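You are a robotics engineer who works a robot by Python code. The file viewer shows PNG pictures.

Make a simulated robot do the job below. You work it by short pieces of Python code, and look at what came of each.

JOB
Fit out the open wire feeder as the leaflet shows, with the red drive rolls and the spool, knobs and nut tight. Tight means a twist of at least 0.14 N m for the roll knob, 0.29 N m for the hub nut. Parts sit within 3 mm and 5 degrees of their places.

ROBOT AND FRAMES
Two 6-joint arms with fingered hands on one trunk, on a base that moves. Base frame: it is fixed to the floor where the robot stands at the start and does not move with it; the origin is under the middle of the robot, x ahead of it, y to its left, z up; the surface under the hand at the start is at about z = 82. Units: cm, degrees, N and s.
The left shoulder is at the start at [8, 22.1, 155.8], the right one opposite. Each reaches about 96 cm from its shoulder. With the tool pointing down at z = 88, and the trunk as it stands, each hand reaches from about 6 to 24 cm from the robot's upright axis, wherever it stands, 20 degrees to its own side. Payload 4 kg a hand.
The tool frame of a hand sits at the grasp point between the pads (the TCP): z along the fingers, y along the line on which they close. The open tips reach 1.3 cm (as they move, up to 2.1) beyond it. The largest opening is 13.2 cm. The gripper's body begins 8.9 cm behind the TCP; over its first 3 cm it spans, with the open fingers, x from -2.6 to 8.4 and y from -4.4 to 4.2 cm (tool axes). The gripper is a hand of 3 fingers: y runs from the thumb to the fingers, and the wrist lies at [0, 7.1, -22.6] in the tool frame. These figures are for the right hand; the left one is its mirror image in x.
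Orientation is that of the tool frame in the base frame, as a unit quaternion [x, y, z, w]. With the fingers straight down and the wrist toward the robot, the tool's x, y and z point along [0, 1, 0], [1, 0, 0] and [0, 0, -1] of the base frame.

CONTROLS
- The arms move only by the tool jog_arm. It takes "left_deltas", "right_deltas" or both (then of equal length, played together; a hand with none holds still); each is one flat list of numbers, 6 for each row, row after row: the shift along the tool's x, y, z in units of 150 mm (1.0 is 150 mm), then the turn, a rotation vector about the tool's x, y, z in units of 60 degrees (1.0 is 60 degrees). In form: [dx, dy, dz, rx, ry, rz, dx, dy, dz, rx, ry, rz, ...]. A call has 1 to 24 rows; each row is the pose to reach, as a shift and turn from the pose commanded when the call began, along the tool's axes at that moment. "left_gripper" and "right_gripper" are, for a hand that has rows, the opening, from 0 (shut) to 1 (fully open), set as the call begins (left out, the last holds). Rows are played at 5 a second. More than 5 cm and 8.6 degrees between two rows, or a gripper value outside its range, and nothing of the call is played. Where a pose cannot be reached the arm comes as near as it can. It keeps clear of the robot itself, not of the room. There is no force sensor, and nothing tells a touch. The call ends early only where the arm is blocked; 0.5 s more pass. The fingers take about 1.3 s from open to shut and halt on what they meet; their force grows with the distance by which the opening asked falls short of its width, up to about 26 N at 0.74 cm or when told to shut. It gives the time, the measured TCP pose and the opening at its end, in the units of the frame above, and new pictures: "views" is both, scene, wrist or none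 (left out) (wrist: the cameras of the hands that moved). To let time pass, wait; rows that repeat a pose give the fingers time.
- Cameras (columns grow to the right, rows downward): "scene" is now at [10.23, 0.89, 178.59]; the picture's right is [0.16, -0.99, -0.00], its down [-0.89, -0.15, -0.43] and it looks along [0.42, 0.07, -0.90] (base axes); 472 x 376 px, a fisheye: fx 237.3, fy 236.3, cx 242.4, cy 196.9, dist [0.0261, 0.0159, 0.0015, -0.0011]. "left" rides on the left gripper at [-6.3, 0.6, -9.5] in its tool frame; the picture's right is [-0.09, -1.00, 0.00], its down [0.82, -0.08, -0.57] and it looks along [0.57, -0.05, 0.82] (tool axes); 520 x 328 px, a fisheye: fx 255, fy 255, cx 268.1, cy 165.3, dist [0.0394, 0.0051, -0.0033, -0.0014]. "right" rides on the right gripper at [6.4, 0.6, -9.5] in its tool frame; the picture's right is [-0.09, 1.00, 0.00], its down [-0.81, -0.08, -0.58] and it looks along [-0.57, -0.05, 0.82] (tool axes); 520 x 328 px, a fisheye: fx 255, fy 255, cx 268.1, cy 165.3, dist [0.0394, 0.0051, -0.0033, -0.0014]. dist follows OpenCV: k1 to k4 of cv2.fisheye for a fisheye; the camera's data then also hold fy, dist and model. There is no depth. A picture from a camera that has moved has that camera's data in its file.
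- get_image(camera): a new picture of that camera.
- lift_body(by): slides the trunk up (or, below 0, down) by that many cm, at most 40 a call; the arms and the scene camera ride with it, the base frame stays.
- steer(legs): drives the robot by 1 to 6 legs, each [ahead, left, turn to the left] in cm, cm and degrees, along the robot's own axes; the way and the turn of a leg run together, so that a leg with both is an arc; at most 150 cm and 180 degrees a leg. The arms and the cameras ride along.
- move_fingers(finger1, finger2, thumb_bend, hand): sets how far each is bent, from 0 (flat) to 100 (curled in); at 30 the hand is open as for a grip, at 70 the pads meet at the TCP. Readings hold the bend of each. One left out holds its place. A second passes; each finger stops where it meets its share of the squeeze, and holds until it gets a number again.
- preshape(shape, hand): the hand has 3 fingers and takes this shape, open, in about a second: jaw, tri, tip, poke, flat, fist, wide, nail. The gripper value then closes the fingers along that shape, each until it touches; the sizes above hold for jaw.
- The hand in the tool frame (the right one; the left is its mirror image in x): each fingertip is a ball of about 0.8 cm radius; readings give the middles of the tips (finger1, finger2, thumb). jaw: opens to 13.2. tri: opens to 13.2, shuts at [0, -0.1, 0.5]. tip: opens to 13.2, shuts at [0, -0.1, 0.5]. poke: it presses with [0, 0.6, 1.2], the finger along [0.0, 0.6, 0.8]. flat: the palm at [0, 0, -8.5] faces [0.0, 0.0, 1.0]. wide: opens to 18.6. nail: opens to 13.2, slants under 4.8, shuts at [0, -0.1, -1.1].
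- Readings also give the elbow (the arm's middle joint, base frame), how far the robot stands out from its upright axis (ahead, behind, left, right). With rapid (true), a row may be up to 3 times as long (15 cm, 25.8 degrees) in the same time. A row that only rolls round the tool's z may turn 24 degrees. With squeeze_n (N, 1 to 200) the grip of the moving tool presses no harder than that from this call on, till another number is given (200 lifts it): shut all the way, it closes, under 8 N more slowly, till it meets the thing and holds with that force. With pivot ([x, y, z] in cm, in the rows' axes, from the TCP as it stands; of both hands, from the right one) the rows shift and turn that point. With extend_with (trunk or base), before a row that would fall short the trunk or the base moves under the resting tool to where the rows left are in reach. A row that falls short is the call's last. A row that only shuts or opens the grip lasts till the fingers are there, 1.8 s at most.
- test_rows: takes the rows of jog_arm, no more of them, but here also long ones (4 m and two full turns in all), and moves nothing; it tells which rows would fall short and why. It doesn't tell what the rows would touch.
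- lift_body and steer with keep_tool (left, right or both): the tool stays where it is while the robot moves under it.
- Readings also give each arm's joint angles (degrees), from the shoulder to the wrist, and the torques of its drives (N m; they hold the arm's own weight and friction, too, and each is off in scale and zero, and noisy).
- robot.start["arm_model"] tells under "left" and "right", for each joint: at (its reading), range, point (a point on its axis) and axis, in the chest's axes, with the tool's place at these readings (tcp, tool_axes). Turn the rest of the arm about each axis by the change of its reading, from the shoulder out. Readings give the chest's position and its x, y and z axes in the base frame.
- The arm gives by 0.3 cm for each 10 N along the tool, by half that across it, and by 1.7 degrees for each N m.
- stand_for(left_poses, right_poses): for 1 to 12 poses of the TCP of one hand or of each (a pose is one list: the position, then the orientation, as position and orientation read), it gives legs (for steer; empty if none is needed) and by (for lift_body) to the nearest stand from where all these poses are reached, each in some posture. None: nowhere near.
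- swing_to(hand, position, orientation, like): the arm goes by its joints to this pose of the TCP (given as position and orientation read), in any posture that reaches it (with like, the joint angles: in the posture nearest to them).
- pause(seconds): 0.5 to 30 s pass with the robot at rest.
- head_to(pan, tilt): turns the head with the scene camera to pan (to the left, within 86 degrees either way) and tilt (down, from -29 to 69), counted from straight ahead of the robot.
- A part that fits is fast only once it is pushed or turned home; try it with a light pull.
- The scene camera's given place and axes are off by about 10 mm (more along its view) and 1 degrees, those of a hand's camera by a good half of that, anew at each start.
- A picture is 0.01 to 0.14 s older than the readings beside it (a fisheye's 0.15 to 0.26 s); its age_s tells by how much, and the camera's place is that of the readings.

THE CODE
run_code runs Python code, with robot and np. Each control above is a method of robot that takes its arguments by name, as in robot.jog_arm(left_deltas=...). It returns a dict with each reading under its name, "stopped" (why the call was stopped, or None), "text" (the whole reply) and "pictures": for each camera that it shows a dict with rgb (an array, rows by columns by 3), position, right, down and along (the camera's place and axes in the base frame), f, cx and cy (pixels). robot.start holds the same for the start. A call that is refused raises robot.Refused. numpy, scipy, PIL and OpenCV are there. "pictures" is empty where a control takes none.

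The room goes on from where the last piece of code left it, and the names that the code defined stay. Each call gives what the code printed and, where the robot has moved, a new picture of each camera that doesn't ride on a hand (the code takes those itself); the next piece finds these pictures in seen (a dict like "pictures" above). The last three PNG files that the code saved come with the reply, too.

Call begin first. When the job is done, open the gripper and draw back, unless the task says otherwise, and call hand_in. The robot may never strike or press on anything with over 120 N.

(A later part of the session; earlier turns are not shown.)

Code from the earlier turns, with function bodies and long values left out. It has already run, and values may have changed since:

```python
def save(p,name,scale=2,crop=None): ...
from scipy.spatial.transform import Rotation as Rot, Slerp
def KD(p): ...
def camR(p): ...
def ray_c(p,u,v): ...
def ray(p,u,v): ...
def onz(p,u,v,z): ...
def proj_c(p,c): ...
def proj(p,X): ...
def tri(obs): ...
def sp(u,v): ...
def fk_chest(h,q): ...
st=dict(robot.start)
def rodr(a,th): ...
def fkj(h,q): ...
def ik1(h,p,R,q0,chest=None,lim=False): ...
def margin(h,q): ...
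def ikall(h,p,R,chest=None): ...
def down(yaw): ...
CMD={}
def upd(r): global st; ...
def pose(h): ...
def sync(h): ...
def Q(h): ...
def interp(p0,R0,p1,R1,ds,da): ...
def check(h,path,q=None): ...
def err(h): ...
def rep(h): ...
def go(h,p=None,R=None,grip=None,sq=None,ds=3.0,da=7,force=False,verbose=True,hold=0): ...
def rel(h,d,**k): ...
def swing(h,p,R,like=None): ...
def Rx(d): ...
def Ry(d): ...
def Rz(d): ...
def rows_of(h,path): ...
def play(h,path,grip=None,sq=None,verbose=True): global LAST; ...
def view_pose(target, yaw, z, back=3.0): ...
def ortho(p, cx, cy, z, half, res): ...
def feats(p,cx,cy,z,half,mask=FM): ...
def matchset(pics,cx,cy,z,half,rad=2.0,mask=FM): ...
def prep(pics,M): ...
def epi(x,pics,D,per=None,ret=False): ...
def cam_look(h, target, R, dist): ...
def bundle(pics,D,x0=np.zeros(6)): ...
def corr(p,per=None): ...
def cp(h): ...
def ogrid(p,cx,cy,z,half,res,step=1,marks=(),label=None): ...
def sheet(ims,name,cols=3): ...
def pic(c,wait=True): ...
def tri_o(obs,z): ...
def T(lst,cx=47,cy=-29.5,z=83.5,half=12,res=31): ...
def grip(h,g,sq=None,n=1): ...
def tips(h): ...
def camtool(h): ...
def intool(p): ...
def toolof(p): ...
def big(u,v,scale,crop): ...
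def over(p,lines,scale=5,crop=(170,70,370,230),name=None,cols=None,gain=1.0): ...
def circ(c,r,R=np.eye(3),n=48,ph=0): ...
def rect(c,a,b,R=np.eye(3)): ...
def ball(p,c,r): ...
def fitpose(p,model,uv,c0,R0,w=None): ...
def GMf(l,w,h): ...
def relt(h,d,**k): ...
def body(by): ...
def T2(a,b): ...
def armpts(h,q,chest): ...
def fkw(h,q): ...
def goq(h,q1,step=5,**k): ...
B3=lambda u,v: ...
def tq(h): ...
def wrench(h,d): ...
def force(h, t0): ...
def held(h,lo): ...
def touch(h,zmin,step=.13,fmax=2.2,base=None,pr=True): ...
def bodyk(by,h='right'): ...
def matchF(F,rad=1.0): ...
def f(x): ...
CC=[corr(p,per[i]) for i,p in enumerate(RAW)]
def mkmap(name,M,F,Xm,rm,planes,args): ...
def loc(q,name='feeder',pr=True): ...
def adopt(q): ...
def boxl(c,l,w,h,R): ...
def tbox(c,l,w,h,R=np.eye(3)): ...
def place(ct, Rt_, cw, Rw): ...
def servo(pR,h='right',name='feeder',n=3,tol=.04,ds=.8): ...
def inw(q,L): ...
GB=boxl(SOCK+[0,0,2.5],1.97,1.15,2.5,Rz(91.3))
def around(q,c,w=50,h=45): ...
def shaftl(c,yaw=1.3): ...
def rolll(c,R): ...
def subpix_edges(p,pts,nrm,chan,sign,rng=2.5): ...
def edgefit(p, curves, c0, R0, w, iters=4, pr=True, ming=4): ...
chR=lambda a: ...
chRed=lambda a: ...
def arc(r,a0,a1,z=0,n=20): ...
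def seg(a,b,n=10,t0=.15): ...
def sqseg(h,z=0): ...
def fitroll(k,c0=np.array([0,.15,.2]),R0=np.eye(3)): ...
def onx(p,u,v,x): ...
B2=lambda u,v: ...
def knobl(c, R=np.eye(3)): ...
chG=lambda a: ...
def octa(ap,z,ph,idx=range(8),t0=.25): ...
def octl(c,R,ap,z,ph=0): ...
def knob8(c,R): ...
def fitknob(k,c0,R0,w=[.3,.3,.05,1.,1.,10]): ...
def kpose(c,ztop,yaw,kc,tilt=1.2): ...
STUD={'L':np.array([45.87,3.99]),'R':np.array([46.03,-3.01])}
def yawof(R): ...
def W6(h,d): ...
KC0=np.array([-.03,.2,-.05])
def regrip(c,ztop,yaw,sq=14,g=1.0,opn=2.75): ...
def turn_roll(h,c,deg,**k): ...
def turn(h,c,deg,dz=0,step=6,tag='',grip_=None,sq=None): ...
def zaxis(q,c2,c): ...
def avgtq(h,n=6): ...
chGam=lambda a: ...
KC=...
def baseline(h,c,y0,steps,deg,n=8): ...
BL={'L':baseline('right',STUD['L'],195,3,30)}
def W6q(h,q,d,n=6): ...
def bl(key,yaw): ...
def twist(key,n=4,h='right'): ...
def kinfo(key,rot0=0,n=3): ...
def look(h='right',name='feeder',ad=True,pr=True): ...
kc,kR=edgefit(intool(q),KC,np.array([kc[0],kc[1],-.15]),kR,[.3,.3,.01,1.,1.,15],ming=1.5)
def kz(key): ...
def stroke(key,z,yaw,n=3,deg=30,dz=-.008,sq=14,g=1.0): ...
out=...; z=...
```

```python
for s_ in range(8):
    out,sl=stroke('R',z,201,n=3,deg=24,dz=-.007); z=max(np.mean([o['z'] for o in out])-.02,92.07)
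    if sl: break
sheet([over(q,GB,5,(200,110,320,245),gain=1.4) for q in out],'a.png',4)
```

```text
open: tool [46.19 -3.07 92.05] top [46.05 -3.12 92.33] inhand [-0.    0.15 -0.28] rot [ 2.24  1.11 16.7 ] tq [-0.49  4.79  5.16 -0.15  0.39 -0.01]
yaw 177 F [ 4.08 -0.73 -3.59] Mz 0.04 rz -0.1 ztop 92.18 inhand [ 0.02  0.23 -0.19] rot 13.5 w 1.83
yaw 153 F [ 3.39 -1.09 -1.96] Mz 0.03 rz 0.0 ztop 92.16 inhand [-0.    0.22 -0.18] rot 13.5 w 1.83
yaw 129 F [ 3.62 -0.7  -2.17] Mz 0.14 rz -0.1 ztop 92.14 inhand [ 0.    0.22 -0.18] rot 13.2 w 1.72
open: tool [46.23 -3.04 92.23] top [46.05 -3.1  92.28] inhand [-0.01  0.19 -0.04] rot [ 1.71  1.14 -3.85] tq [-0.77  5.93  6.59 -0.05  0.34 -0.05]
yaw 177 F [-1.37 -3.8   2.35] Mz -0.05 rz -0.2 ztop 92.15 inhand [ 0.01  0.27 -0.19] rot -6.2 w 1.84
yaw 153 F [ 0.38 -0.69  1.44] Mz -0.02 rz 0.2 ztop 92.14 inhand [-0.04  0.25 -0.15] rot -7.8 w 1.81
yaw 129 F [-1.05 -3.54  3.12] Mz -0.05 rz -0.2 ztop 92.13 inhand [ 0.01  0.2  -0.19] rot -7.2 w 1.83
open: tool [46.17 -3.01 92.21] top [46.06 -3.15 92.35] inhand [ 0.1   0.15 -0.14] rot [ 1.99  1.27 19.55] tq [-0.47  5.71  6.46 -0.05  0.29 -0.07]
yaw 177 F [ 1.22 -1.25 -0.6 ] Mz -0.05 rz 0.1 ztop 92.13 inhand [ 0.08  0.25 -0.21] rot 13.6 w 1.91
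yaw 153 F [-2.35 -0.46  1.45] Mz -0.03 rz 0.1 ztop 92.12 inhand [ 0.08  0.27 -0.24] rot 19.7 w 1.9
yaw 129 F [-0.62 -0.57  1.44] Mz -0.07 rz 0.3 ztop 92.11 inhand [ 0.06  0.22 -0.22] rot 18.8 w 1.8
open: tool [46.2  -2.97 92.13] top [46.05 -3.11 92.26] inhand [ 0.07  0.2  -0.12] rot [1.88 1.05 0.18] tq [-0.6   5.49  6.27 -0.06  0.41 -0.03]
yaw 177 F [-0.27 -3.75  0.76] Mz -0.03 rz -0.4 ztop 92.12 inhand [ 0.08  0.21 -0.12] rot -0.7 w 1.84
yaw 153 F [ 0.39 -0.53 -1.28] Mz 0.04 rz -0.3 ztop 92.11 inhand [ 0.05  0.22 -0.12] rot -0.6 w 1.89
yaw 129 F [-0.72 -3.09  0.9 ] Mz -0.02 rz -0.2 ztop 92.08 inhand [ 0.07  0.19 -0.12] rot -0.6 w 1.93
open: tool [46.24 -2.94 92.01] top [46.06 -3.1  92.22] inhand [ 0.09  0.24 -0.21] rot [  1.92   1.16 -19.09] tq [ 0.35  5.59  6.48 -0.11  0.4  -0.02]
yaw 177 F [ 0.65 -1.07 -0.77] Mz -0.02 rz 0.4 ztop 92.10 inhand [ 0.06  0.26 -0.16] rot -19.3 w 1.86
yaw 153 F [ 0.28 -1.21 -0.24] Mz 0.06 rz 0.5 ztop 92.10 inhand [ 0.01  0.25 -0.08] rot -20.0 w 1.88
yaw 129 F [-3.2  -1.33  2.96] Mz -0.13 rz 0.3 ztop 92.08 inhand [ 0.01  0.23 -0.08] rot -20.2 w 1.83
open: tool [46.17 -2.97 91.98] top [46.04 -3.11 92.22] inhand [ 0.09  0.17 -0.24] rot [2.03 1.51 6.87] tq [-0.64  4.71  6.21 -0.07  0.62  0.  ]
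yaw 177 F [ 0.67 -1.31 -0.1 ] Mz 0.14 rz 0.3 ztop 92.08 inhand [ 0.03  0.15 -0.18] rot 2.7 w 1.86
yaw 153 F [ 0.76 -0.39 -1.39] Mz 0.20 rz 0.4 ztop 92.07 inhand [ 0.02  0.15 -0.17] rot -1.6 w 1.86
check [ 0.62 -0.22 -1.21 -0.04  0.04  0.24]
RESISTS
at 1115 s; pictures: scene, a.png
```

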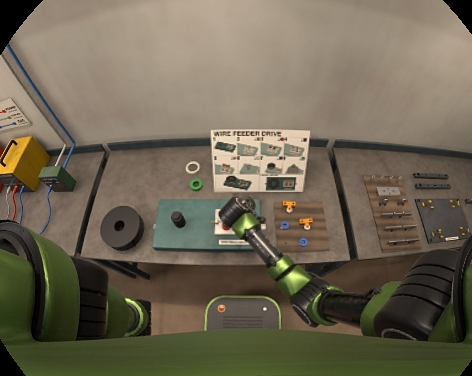

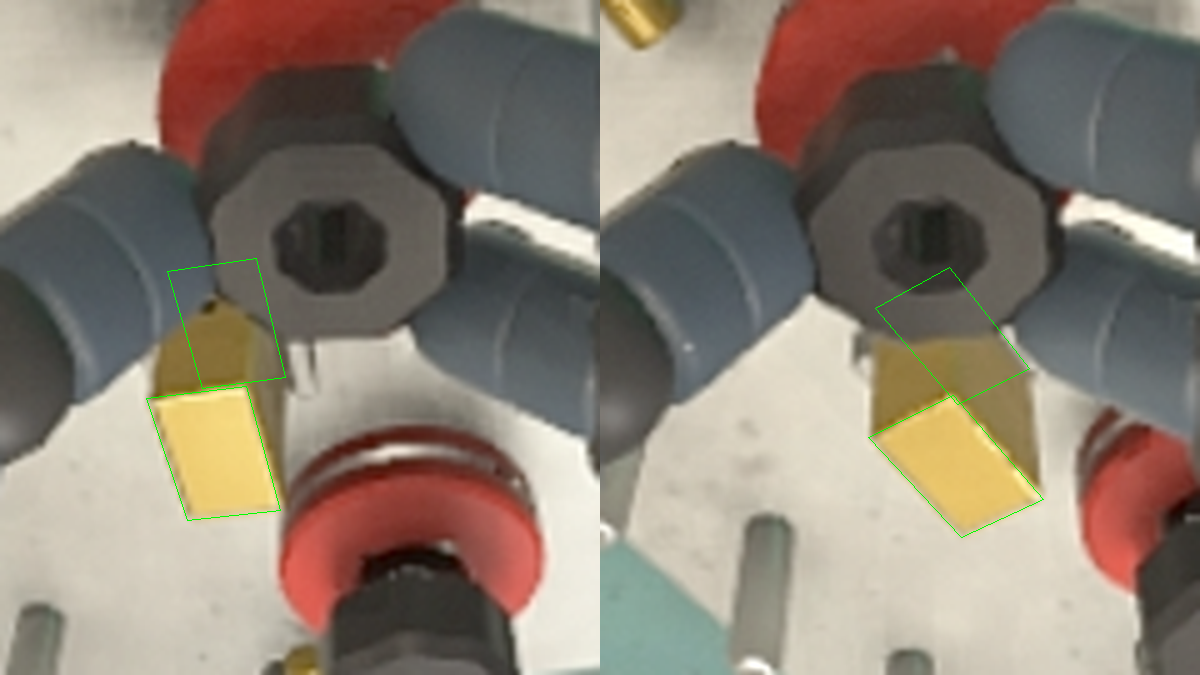

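```python
o2=[out[-1]]
for k in range(2):
    turn('right',STUD['R'],-10); o2.append(kinfo('R',o2[-1]['rot']-3,n=10))
    if o2[-1]['Mz']>.31: break
sheet([over(intool(q),knob8(q['c2'],q['R2'])[:1],6,(220,110,320,205),gain=2) for q in o2],'a.png',4)
```

```text
yaw 143 F [-2.29 -2.84  1.21] Mz 0.01 rz 0.1 ztop 92.06 inhand [-0.17  0.18 -0.12] rot -12.4 w 1.88
yaw 133 F [-2.61 -2.19  1.1 ] Mz 0.04 rz 0.2 ztop 92.07 inhand [-0.11  0.15 -0.1 ] rot -22.8 w 1.9
at 1128 s; pictures: scene, a.png
```

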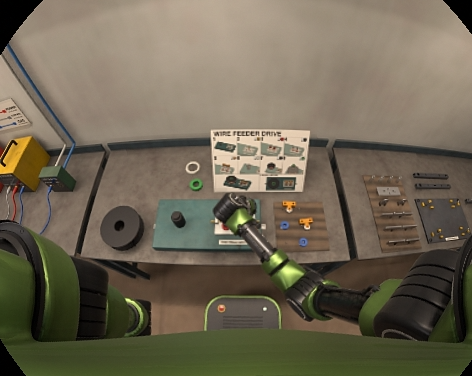

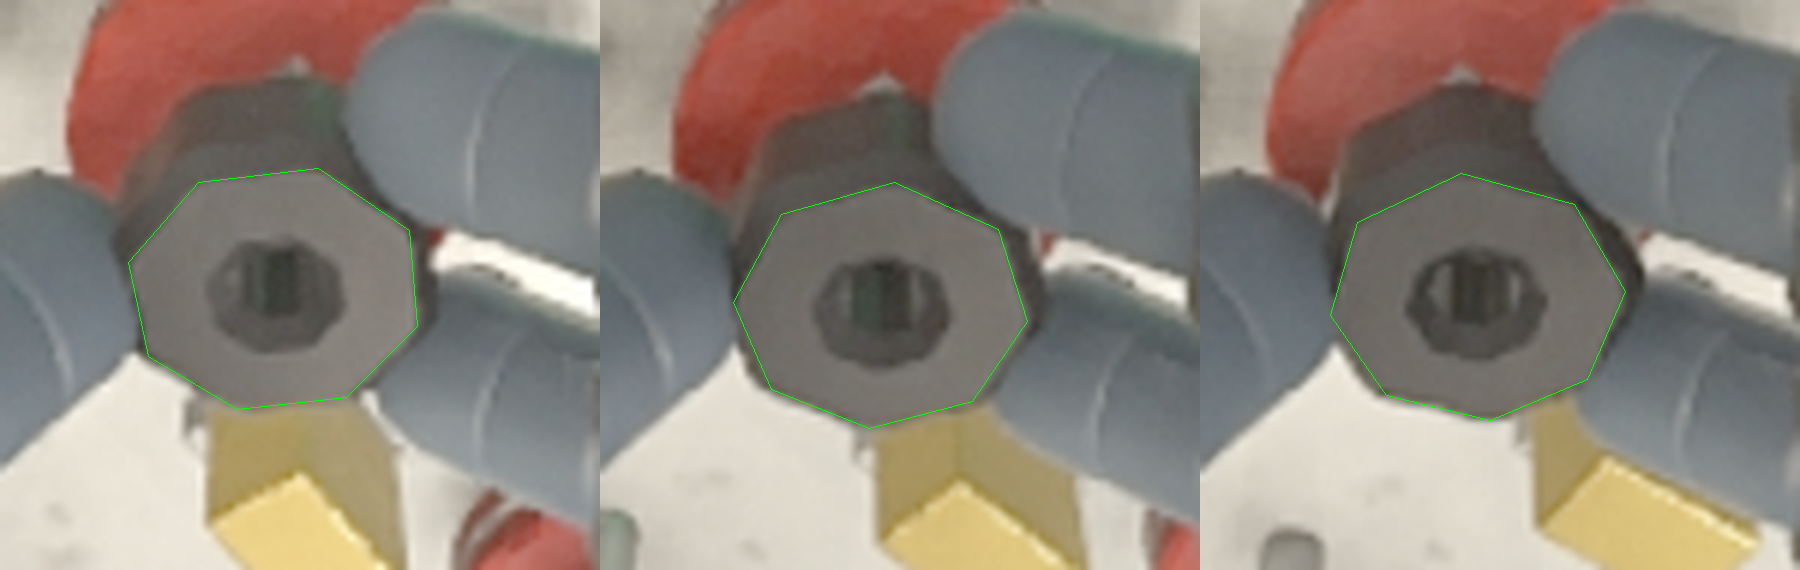

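```python
def bestknob(q):
    best=None
    for r0 in (-18,-9,0,9,18):
        c2,R2=edgefit(intool(q),KC,KC0+[0,0,-.1],Rx(1.2)@Rz(r0),[.3,.3,.05,1.,1.,15],ming=1.5,pr=False)
        qt=intool(q); sc=0
        for L,ch,sg in KC:
            uv=proj(qt,L@R2.T+c2); t=np.gradient(uv,axis=0); t/=np.linalg.norm(t,axis=1)[:,None]
            sc+=np.minimum(np.abs(subpix_edges(q,uv,np.c_[t[:,1],-t[:,0]],ch,0,2.)[:,0]),1.).sum()
        if best is None or sc<best[0]: best=(sc,c2,R2)
    r=np.degrees(Rot.from_matrix(best[2]).as_rotvec())[2]
    return r,(yawof(q['Rt'])-r)%45,best[1],best[2]
def snug(key,yaw,steps,sq=21,deg=11):
    qo=regrip(STUD[key],92.07,yaw,sq=sq,g=.9); print('phase open %.1f'%bestknob(qo)[1]); res=[]
    for k in range(steps):
        turn('right',STUD[key],-deg,step=4); t1=tq('right'); x,sd=twist(key,5); q=look(ad=False,pr=False); r,ph,c2,R2=bestknob(q)
        print('yaw %.0f'%yawof(CMD['right'][1]),'Mz %.2f'%x[5],'F',x[:3],'rot %.1f phase %.1f'%(r,ph),'z %.2f'%zaxis(q,c2,STUD[key])); res.append(q)
    return res
res=snug('R',195,5)
sheet([over(q,[],4,(220,110,320,205),gain=2) for q in res],'a.png',5)
```

```text
open: tool [46.29 -3.03 91.97] top [46.05 -3.11 92.2 ] inhand [ 0.01  0.26 -0.23] rot [ 2.03  1.09 -5.82] tq [-0.06  4.73  6.3  -0.1   0.4  -0.08]
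phase open 20.8
yaw 184 Mz 0.26 F [ 0.53 -1.12 -0.18] rot -15.9 phase 20.8 z 92.08
yaw 173 Mz -0.02 F [-2.69 -7.56  2.9 ] rot -27.8 phase 21.1 z 92.08
yaw 162 Mz 0.13 F [-3.54 -7.28  1.45] rot 7.0 phase 20.6 z 91.43
yaw 151 Mz -0.12 F [-4.8  -8.49  3.64] rot 0.2 phase 16.1 z 91.24
yaw 140 Mz 0.02 F [-6.55 -8.2   4.47] rot -16.6 phase 22.3 z 91.11
at 1157 s; pictures: scene, a.png
```

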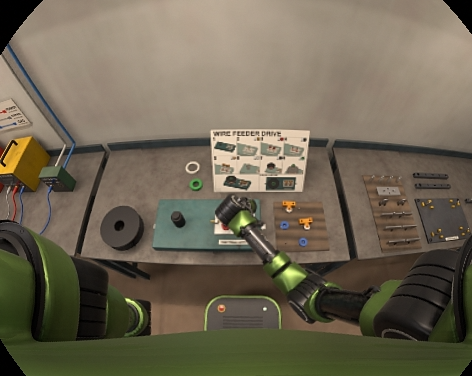

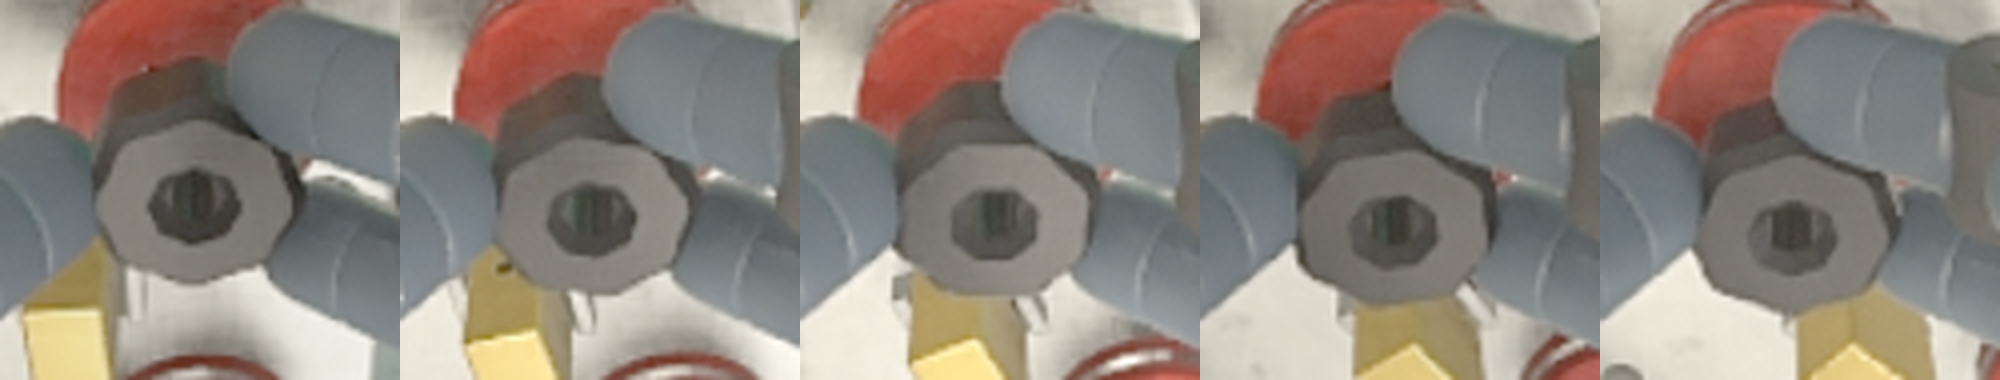

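```python
grip('right',3.0/13.2,n=2); rel('right',[0,0,3],ds=.7); q=look(); 
r,ph,c2,R2=0,0,0,0
go('right',*kpose(STUD['L'],94.5,170,KC0),ds=2,da=6)
def regrip(c,ztop,yaw,sq=14,g=1.0,opn=2.75,lifted=False):
    h='right'
    grip(h,opn/13.2,n=2)
    if not lifted: rel(h,[0,0,1.3],ds=.7,verbose=False)
    y0=yawof(CMD[h][1]); turn(h,c,yaw-y0,step=16,tag='ret')
    p_,R_=kpose(c,ztop+.9,yaw,KC0); go(h,p_,R_,verbose=False); q=look(pr=False)
    p_,R_=kpose(c,ztop,yaw,KC0); go(h,p_,R_,ds=.5,verbose=False); q=look(pr=False)
    if np.linalg.norm(q['t']-p_)>.1: go(h,p_,R_,verbose=False); look(pr=False)
    grip(h,g/13.2,sq=sq,n=3)
    return q
def snug(key,yaw,steps,sq=21,deg=9):
    qo=regrip(STUD[key],92.06,yaw,sq=sq,g=.9); ph0=bestknob(qo)[1]; print('phase open %.1f'%ph0); res=[]
    for k in range(steps):
        turn('right',STUD[key],-deg,step=4); x,sd=twist(key,5); q=look(ad=False,pr=False); r,ph,c2,R2=bestknob(q)
        print('yaw %.0f'%yawof(CMD['right'][1]),'Mz %.2f'%x[5],'F',x[:3],'rot %.1f phase %.1f'%(r,ph),'z %.2f'%zaxis(q,c2,STUD[key])); res.append(q)
        moved=(ph0-ph+22.5)%45-22.5; ph0=ph
        if k>0 and moved<1.5: break
    return res
res=snug('L',192,5)
sheet([over(q,[],4,(220,110,320,205),gain=2) for q in res],'a.png',5)
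```

```text
r p [46.07 -3.07 95.06] yaw 140.1 err [-0.11  0.17  0.09] [ 0.15 -0.1   0.07] w 2.92 q [ -39    7    0   90  -38  -88 -103] t 1159.8
loc n 161 / 192 corr [0.06 0.02 0.13 0.03 0.03 0.06] tool [46.14 -3.08 94.97] rot [ 0.06 -0.09  0.16] cmd [46.18 -3.24 94.97]
r p [46.11  3.96 94.48] yaw 169.9 err [0.02 0.05 0.03] [-0.32  0.37 -0.14] w 3.0 q [ -44    9    0   86  -32  -73 -122] t 1161.8
phase open 25.2
yaw 183 Mz 0.32 F [ 0.23  0.17 -0.9 ] rot 23.0 phase 25.5 z 92.05
yaw 174 Mz 0.15 F [-0.19 -2.82 -1.66] rot 13.8 phase 25.4 z 92.07
at 1178 s; pictures: scene, a.png
```

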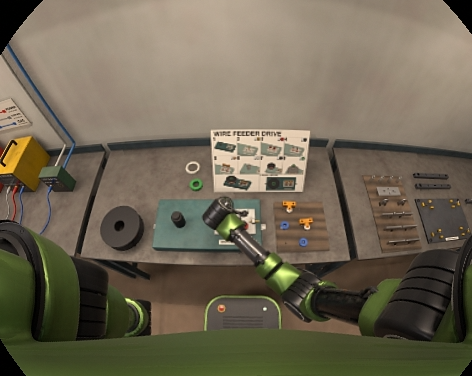

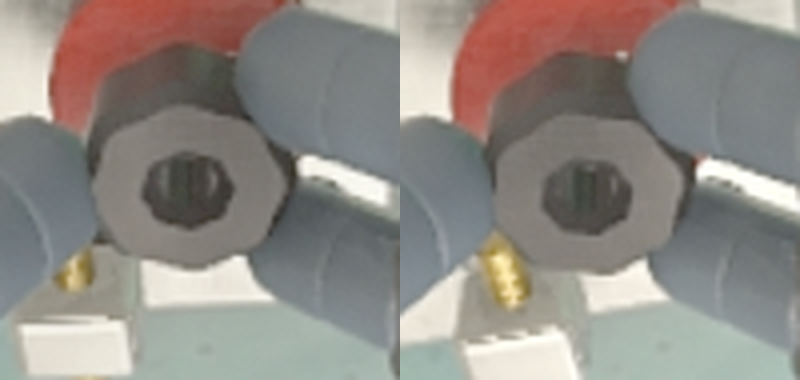

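```python
grip('right',3.0/13.2,n=2); rel('right',[0,0,3],ds=.7); q=look()
PIN=np.array([[52.07,5.94],[52.15,2.14],[52.22,-1.03],[52.30,-4.83]])
sel=[CC[i] for i in (1,2,4,6,22,23,24,25)]
ims=[]
for k in sel:
    ims.append(ogrid(k,52.2,.55,90.86,(.8,6.2),75,step=0,marks=[circ([*p,0],.33) for p in PIN]))
sheet(ims,'a.png',2)
for pp,yaw in (([52.3,-2.9,93.5],91.3),([58.8,-23.5,85],86.7),([52.1,4,93.5],271.3),([50.3,-30.5,85],277)):
    print([(round(margin('right',q_)),np.round(q_).astype(int).tolist()) for q_ in ikall('right',pp,down(yaw))[:2]])
```

```text
r p [46.05  3.98 95.03] yaw 173.9 err [-0.05  0.02 -0.03] [-0.16 -0.14 -0.02] w 2.95 q [ -44    8    0   88  -31  -72 -126] t 1180.8
loc n 107 / 123 corr [ 0.02 -0.    0.1   0.01  0.03 -0.03] tool [46.02  3.93 95.25] rot [-0.22 -0.15 -0.01] cmd [46.1   3.96 95.06]
[(8, [-34, 25, 0, 61, 146, 107, 118]), (8, [-34, 25, 0, 61, -34, -107, -62])]
[(34, [-10, 30, 0, 38, -39, -81, -66]), (23, [-10, 30, 0, 38, 141, 81, 114])]
[(41, [-27, 19, 0, 71, 37, -74, 110]), (21, [-27, 19, 0, 71, -143, 74, -70])]
[(21, [15, 14, 0, 63, 37, -94, 64]), (21, [15, 14, 0, 63, -143, 94, -116])]
at 1181 s; pictures: scene, a.png
```

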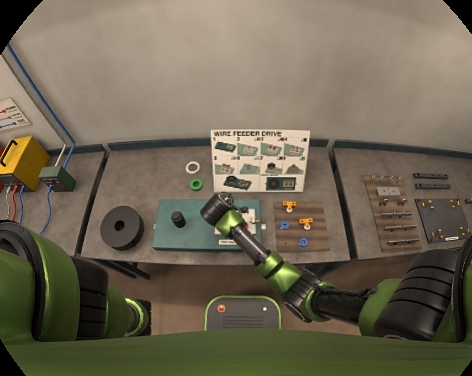

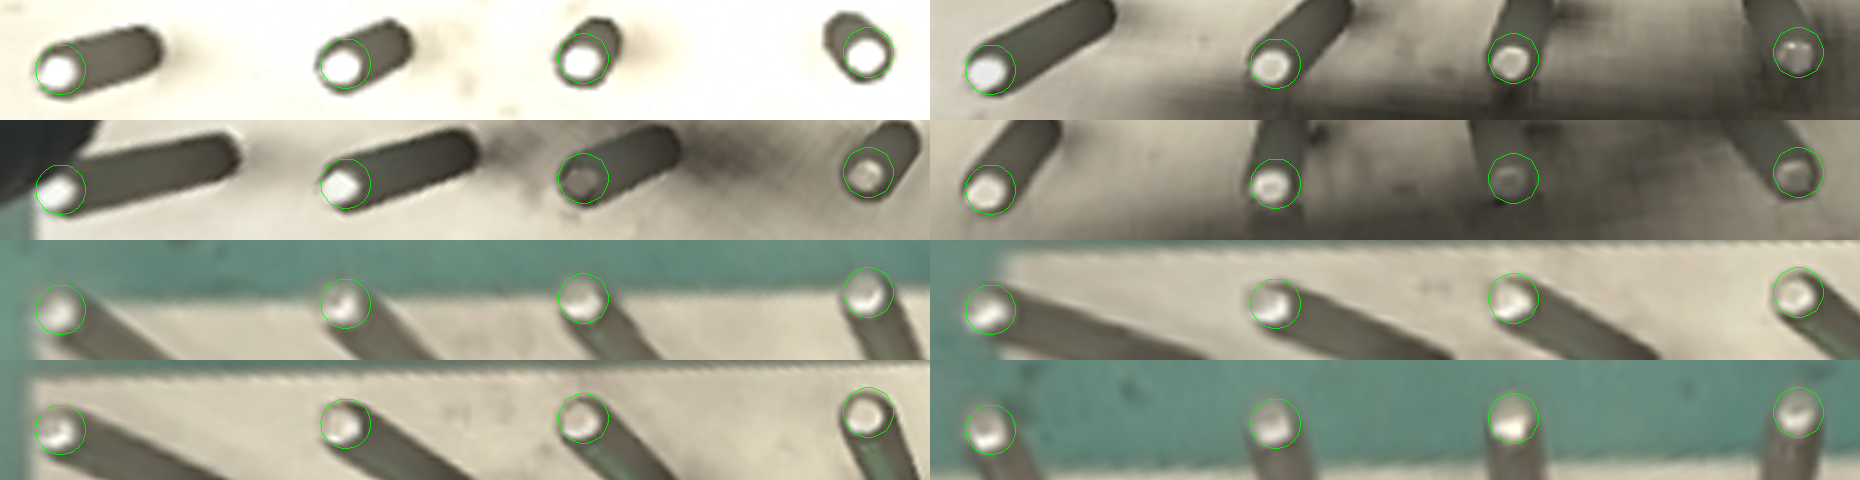

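```python
PIN+=[-.02,.03]
go('right',[48,-10,97],down(125),grip=7.0/13.2)
A2=np.array([58.81,-23.57]); 
go('right',[57,-23.6,93],down(90))
Rp=down(87.2)@Rx(-1.0)
go('right',[*A2,87.3],Rp,ds=1.5); q=look(name='board')
# arm model in its own frame: origin top centre of bar, y along bar, +x toward the roller, z down
def arml(c,R,sx=1):
    c=np.array(c); M=lambda L: np.array(L)*[sx,1,1]@R.T+c
    return [M(rect([0,0,0],2,5.8)),M(rect([0,0,2],2,5.8)),M(circ([0,1.9,0],.42)),M(circ([0,-1.9,0],.42)),M(rect([2.17,0,0],2.34,1.6)),M(circ([2.7,0,.55],1.3)),M(circ([2.7,0,1.55],1.3))]
over(q,arml([*A2,84.9],down(87.2)),6,(150,0,390,190),'a.png')
```

```text
r p [ 47.98 -10.04  96.6 ] yaw 125.3 err [-0.02 -0.04 -0.4 ] [0.04 0.25 0.28] w 6.95 q [ -31    6    0   94  -40  -94 -100] t 1183.8
r p [ 57.01 -23.49  92.66] yaw 90.1 err [ 0.01  0.11 -0.34] [ 0.11 -0.    0.11] w 6.94 q [-11  19   0  69 -39 -95 -80] t 1185.7
r p [ 58.95 -23.36  86.81] yaw 87.4 err [ 0.14  0.21 -0.49] [0.04 0.48 0.17] w 6.94 q [-10  27   0  47 -38 -85 -71] t 1187.0
loc n 6 / 7 corr [-0.02  0.03  0.09 -0.03 -0.02  0.  ] tool [ 58.82 -23.38  86.87] rot [0.09 0.44 0.14] cmd [ 58.81 -23.57  87.3 ]
at 1187 s; pictures: scene, a.png
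```

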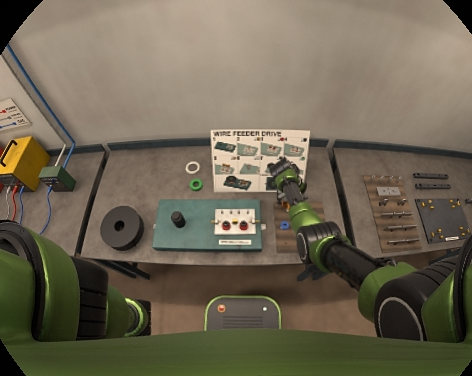

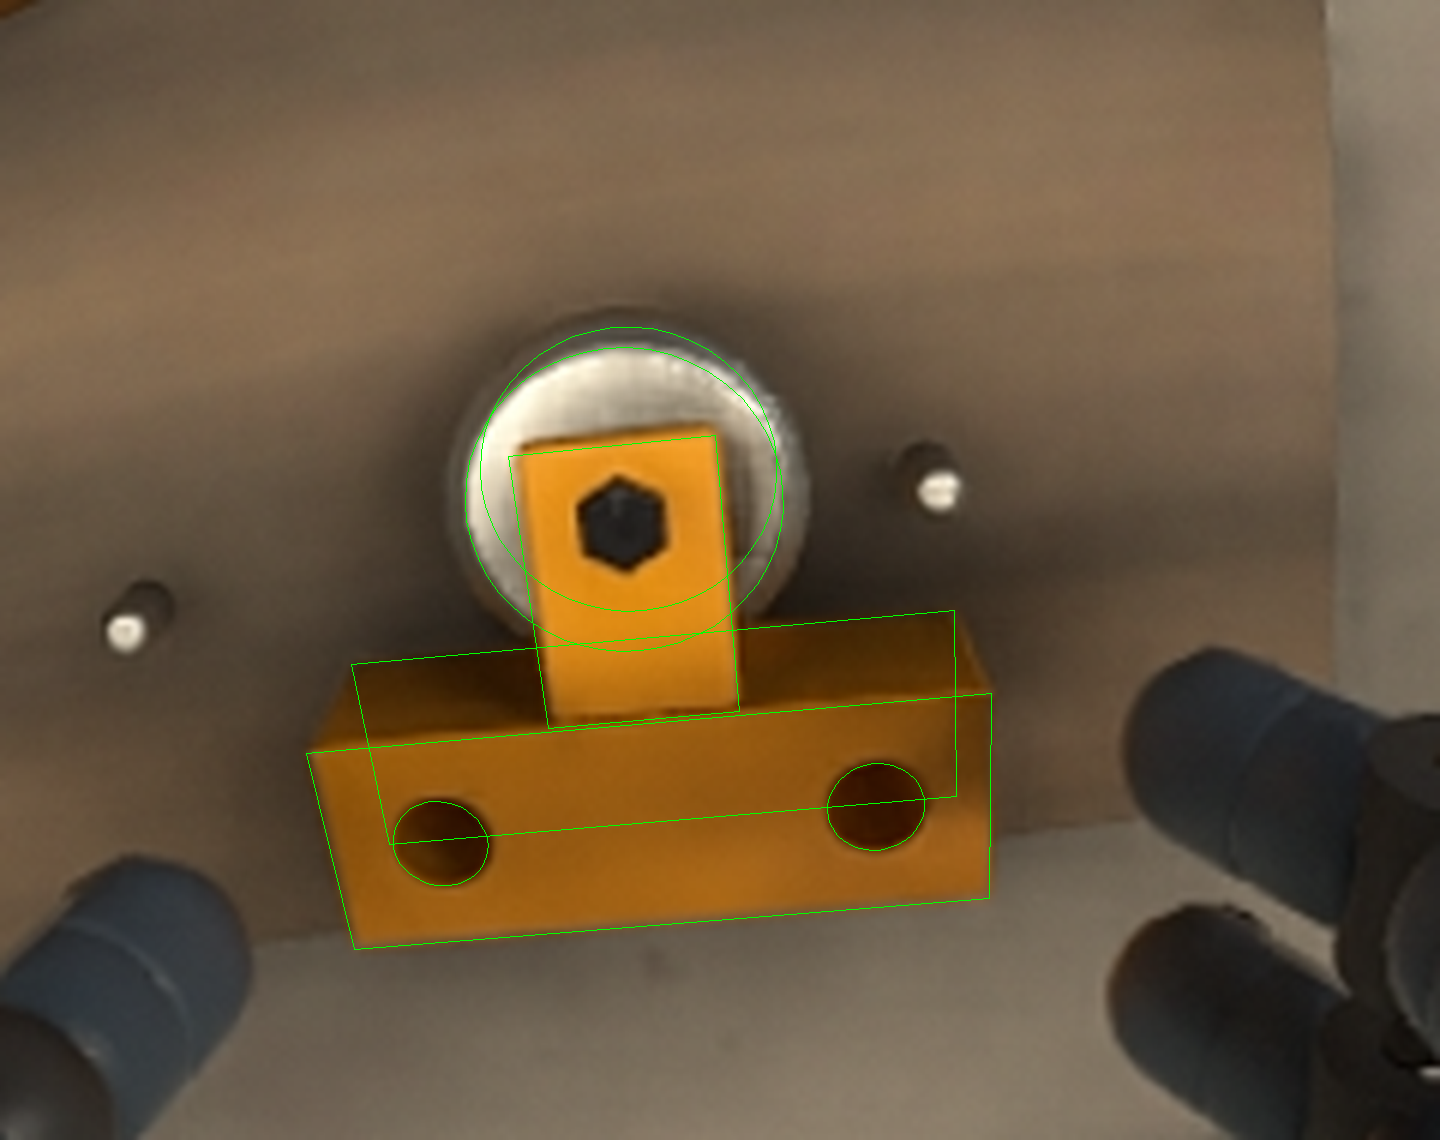

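```python
import inspect
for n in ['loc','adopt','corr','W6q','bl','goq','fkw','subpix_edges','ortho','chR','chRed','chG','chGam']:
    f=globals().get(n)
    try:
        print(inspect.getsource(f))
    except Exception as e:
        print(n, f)
s=pic('scene'); save(s,'s.png',2)
q=look('right','board'); save(q,'r.png',2); rep('right') if False else None
print(q['t'],yawof(q['Rt']))
```

```text
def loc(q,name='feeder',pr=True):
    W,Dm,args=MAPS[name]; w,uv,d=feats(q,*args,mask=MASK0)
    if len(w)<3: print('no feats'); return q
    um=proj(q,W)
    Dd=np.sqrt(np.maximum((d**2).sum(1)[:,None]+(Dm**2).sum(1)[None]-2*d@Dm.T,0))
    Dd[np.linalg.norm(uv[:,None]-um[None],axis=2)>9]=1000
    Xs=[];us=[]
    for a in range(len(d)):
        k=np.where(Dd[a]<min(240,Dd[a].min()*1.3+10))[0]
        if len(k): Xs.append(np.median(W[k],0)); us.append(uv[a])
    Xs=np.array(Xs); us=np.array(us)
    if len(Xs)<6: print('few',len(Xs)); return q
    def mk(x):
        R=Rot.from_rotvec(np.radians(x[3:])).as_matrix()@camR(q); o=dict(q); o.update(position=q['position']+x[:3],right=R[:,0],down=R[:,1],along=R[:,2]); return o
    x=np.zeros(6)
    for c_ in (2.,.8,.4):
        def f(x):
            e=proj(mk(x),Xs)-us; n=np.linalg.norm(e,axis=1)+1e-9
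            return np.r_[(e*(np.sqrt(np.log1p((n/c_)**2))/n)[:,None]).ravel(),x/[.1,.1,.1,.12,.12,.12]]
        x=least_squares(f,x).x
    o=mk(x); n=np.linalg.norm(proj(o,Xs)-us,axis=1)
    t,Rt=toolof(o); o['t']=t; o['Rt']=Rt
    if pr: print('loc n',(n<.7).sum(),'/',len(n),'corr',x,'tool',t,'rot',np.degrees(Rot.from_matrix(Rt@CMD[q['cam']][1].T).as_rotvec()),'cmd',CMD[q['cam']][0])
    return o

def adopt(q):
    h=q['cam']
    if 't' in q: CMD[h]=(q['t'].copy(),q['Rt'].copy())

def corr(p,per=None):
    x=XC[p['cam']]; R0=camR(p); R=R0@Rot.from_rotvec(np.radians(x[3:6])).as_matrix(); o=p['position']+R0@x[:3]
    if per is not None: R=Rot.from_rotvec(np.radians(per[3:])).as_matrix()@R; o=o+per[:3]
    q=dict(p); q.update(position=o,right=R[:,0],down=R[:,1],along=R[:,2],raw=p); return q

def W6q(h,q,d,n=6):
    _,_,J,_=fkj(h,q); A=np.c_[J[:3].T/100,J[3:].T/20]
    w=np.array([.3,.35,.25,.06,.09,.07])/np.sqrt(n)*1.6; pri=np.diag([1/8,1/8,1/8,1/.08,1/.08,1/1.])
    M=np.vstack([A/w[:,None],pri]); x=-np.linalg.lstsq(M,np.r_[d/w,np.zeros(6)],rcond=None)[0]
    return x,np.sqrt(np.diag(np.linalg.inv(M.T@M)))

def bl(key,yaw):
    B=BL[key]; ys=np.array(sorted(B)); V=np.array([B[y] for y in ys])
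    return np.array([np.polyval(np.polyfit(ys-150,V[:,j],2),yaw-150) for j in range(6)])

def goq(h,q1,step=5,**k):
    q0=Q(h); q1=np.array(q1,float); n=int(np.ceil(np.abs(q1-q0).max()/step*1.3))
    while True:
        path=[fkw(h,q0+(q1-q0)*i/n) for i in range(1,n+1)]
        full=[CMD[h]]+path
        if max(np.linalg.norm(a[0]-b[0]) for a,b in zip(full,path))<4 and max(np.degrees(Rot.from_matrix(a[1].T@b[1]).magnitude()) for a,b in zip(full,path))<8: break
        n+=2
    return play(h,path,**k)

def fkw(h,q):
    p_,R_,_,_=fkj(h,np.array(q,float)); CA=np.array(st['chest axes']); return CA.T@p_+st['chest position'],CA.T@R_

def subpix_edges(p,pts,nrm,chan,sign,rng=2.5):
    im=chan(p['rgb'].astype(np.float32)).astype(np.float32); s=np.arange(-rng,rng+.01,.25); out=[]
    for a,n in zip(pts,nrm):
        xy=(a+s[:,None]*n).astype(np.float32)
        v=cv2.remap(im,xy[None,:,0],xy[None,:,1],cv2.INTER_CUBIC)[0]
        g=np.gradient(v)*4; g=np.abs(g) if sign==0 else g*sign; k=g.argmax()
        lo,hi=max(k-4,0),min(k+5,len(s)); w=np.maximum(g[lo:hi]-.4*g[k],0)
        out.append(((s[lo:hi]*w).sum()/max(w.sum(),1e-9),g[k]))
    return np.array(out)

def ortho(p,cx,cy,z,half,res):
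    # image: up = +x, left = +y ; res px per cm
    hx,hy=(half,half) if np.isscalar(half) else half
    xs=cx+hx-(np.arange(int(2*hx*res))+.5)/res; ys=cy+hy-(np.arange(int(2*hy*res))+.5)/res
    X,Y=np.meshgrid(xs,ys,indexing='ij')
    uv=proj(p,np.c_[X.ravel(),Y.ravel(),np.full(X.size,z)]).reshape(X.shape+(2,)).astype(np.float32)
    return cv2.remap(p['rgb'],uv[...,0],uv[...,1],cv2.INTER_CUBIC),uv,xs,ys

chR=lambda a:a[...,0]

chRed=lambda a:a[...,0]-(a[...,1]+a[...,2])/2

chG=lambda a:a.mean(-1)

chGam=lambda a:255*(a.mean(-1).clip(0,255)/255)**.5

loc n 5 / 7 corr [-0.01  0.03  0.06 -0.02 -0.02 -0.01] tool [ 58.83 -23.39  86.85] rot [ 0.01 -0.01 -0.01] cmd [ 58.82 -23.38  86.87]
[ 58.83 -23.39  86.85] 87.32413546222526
at 1188 s; pictures: scene, s.png, r.png
```

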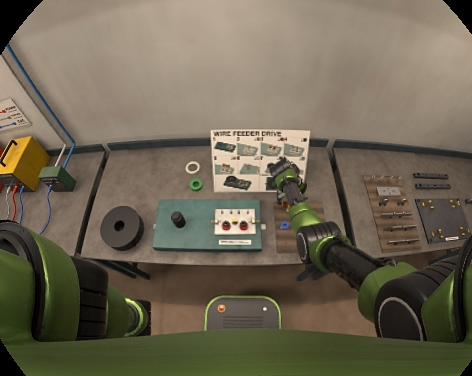

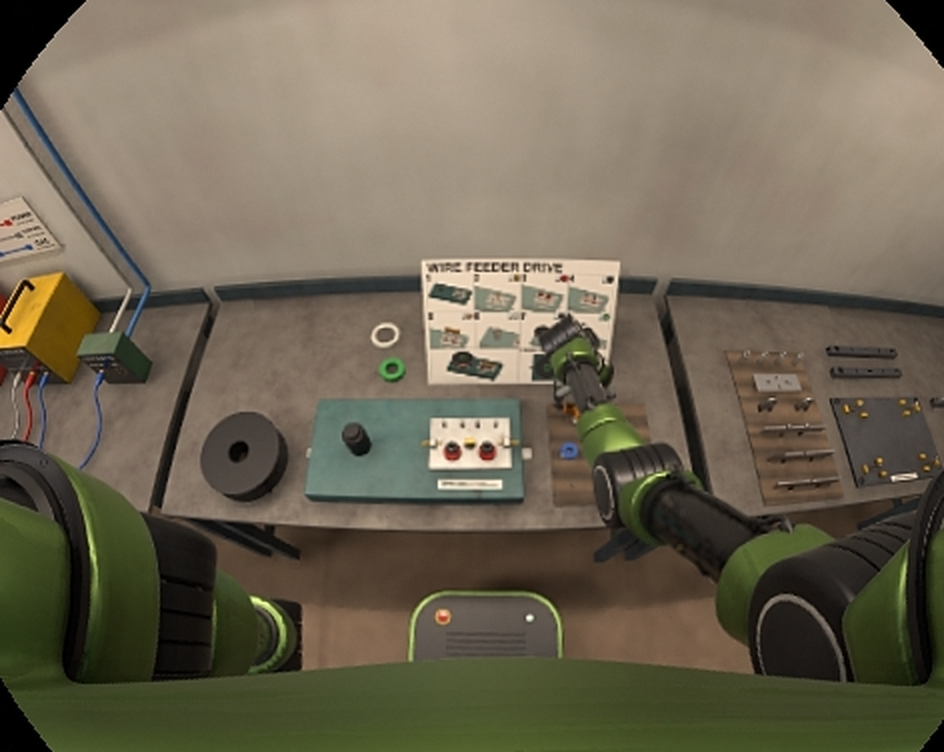

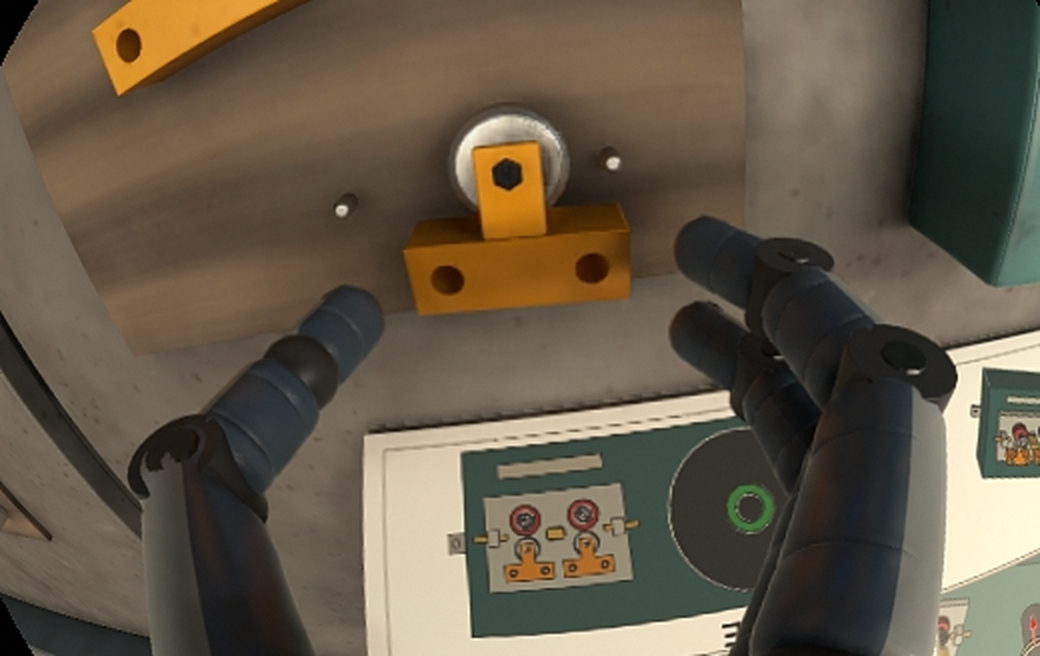

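```python
RA=down(87.2); A2=np.array([58.81,-23.57,84.9])
print(RA)
L=arml(A2,RA,1)
im=over(q,L,scale=6,crop=(180,40,350,175),name='o.png')
tips('right')
print(Q('right'), st['chest position'])
for z in (93.5,90.2):
    print([ (np.round(o).astype(int).tolist(),round(margin('right',o),1)) for o in ikall('right',np.array([52.24,-2.9,z]),down(91.3))])
```

```text
[[-1.    0.05  0.  ]
 [ 0.05  1.    0.  ]
 [ 0.    0.   -1.  ]]
w 6.94 jaw [49.0, 49.0, 49.0] [[1.21, 4.12, 0.51], [-1.16, 4.29, 0.54], [0.04, -4.4, 0.4]]
[ -9.8  26.6   0.   47.5 -37.9 -85.4 -70.7] [0.2, -3.49, 154.55]
[([-34, 25, 0, 60, 146, 107, 119], np.float64(8.3)), ([-34, 25, 0, 60, -34, -107, -61], np.float64(8.3))]
[([-34, 27, 0, 52, 147, 101, 122], np.float64(13.9)), ([-34, 27, 0, 52, -33, -101, -58], np.float64(13.9))]
at 1188 s; pictures: o.png
```

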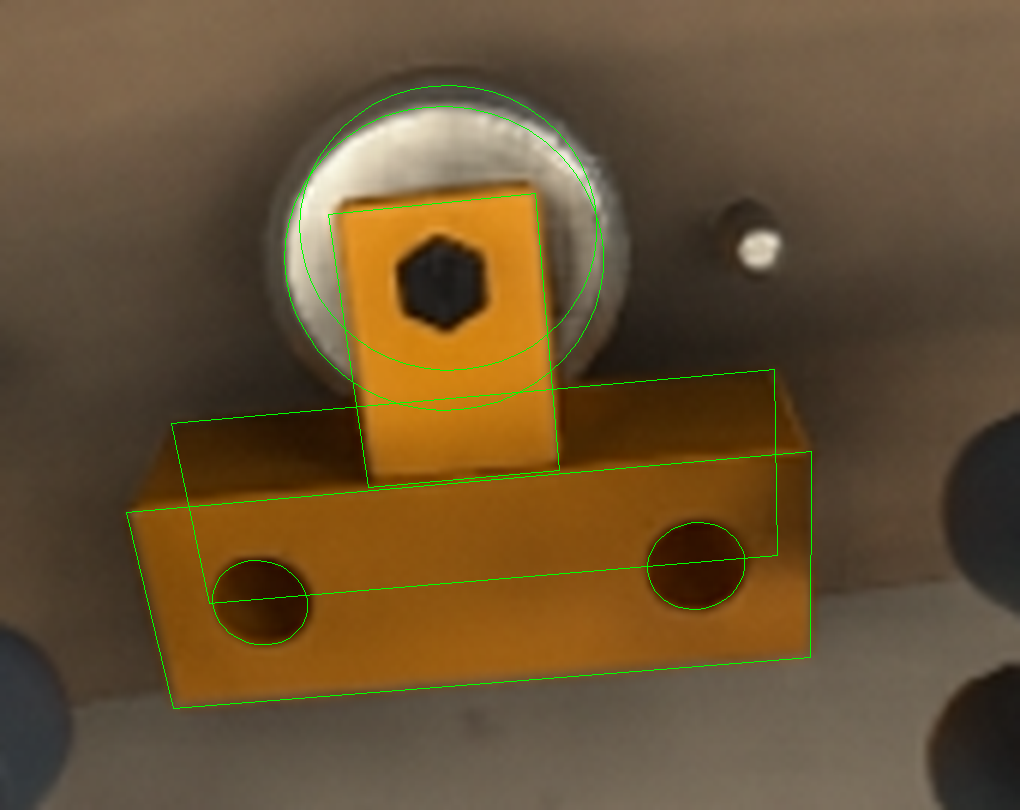

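```python
go('right',[58.81,-23.47,85.8],down(87.2),ds=.8,da=3)
q=look('right','board')
go('right',[58.81,-23.47,84.8],down(87.2),ds=.6,da=3)
q=look('right','board')
im1=over(q,arml(A2,RA,1),scale=3,crop=(130,30,430,250))
grip('right',6.2/13.2,sq=10); tips('right')
q=look('right','board',ad=False)
im2=over(q,arml(A2,RA,1),scale=3,crop=(130,30,430,250))
sheet([im1,im2],'o.png',2)
```

```text
r p [ 58.73 -23.63  85.69] yaw 87.3 err [-0.08 -0.16 -0.11] [-0.12 -0.23  0.05] w 6.94 q [-10  28   0  44 -39 -84 -68] t 1189.4
loc n 6 / 9 corr [-0.03  0.02  0.04 -0.03 -0.01  0.01] tool [ 58.82 -23.44  85.77] rot [-0.17 -0.17  0.02] cmd [ 58.81 -23.47  85.8 ]
r p [ 58.81 -23.56  84.87] yaw 87.3 err [ 0.   -0.09  0.07] [ 0.34 -0.12  0.05] w 6.94 q [-10  29   0  40 -39 -82 -67] t 1190.8
loc n 6 / 8 corr [-0.06  0.07  0.09 -0.01 -0.01  0.05] tool [ 58.73 -23.46  84.84] rot [ 0.33 -0.1   0.1 ] cmd [ 58.81 -23.47  84.8 ]
w 6.13 jaw [52.0, 51.0, 51.0] [[1.19, 3.92, 0.49], [-1.2, 3.86, 0.51], [0.0, -4.07, 0.42]]
loc n 7 / 8 corr [-0.05  0.06  0.08  0.   -0.01  0.06] tool [ 58.74 -23.47  84.85] rot [ 0.01 -0.01  0.  ] cmd [ 58.73 -23.46  84.84]
at 1193 s; pictures: scene, o.png
```

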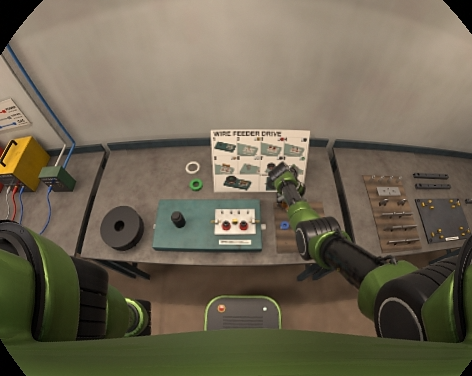

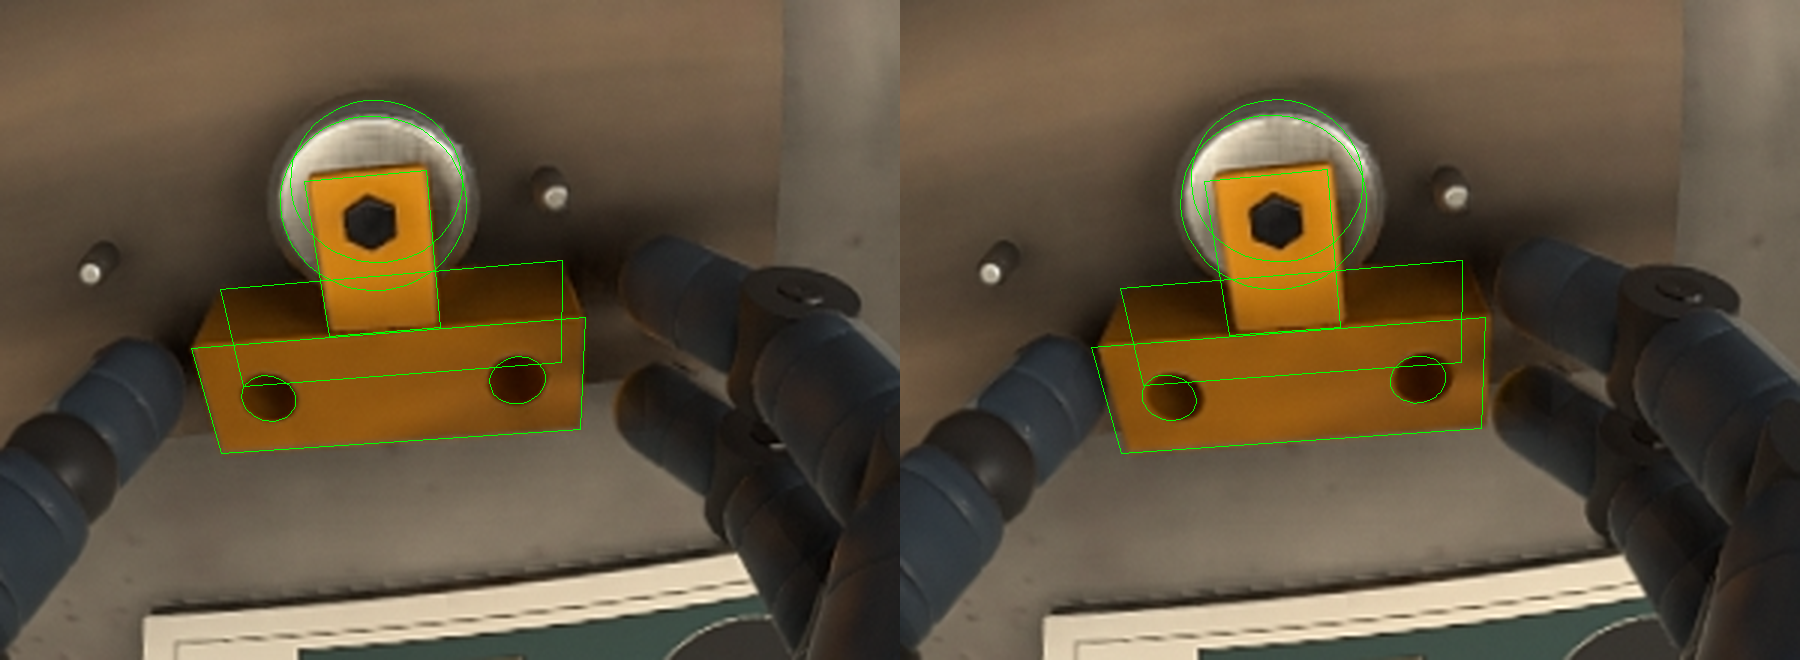

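```python
go('right',[58.81,-23.43,84.8],down(87.2),ds=.6,da=3)
grip('right',5.25/13.2,sq=10,n=3); tips('right')
q=look('right','board',ad=False)
im1=over(q,arml(A2,RA,1),scale=3,crop=(130,30,430,250))
rel('right',[0,0,.9],ds=.3); tips('right')
q=look('right','board')
upd(robot.pause(seconds=2)); q2=look('right','board'); tips('right')
AH=(np.array([0,-.1,-.1]),np.eye(3))
im2=over(intool(q),arml(*AH,1),scale=3,crop=(130,30,430,250))
im3=over(intool(q2),arml(*AH,1),scale=3,crop=(130,30,430,250))
sheet([im1,im2,im3],'o.png',2)
```

```text
r p [ 58.94 -23.59  84.85] yaw 87.4 err [ 0.13 -0.16  0.05] [-0.23 -0.11  0.16] w 6.16 q [-10  29   0  40 -40 -82 -66] t 1193.2
w 5.42 jaw [54.0, 54.0, 53.0] [[1.16, 3.52, 0.58], [-1.19, 3.54, 0.48], [-0.02, -3.64, 0.39]]
loc n 7 / 9 corr [-0.12  0.03  0.03 -0.    0.05 -0.06] tool [ 58.85 -23.46  84.83] rot [-0.34 -0.07  0.  ] cmd [ 58.81 -23.43  84.8 ]
r p [ 58.91 -23.51  85.9 ] yaw 87.4 err [ 0.1  -0.08  0.2 ] [-0.23 -0.11  0.16] w 5.45 q [-10  28   0  43 -39 -84 -68] t 1196.7
w 5.45 jaw [54.0, 54.0, 53.0] [[1.16, 3.52, 0.58], [-1.19, 3.54, 0.48], [-0.02, -3.64, 0.39]]
loc n 6 / 6 corr [ 0.03  0.01 -0.09 -0.    0.01  0.01] tool [ 58.86 -23.34  85.66] rot [-0.19 -0.04  0.  ] cmd [ 58.81 -23.43  85.7 ]
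loc n 6 / 6 corr [-0.04 -0.06  0.04 -0.05  0.   -0.03] tool [ 58.8  -23.42  85.79] rot [-0.05 -0.02 -0.03] cmd [ 58.86 -23.34  85.66]
w 5.45 jaw [54.0, 54.0, 53.0] [[1.16, 3.52, 0.58], [-1.19, 3.54, 0.48], [-0.02, -3.64, 0.39]]
at 1200 s; pictures: scene, o.png
```

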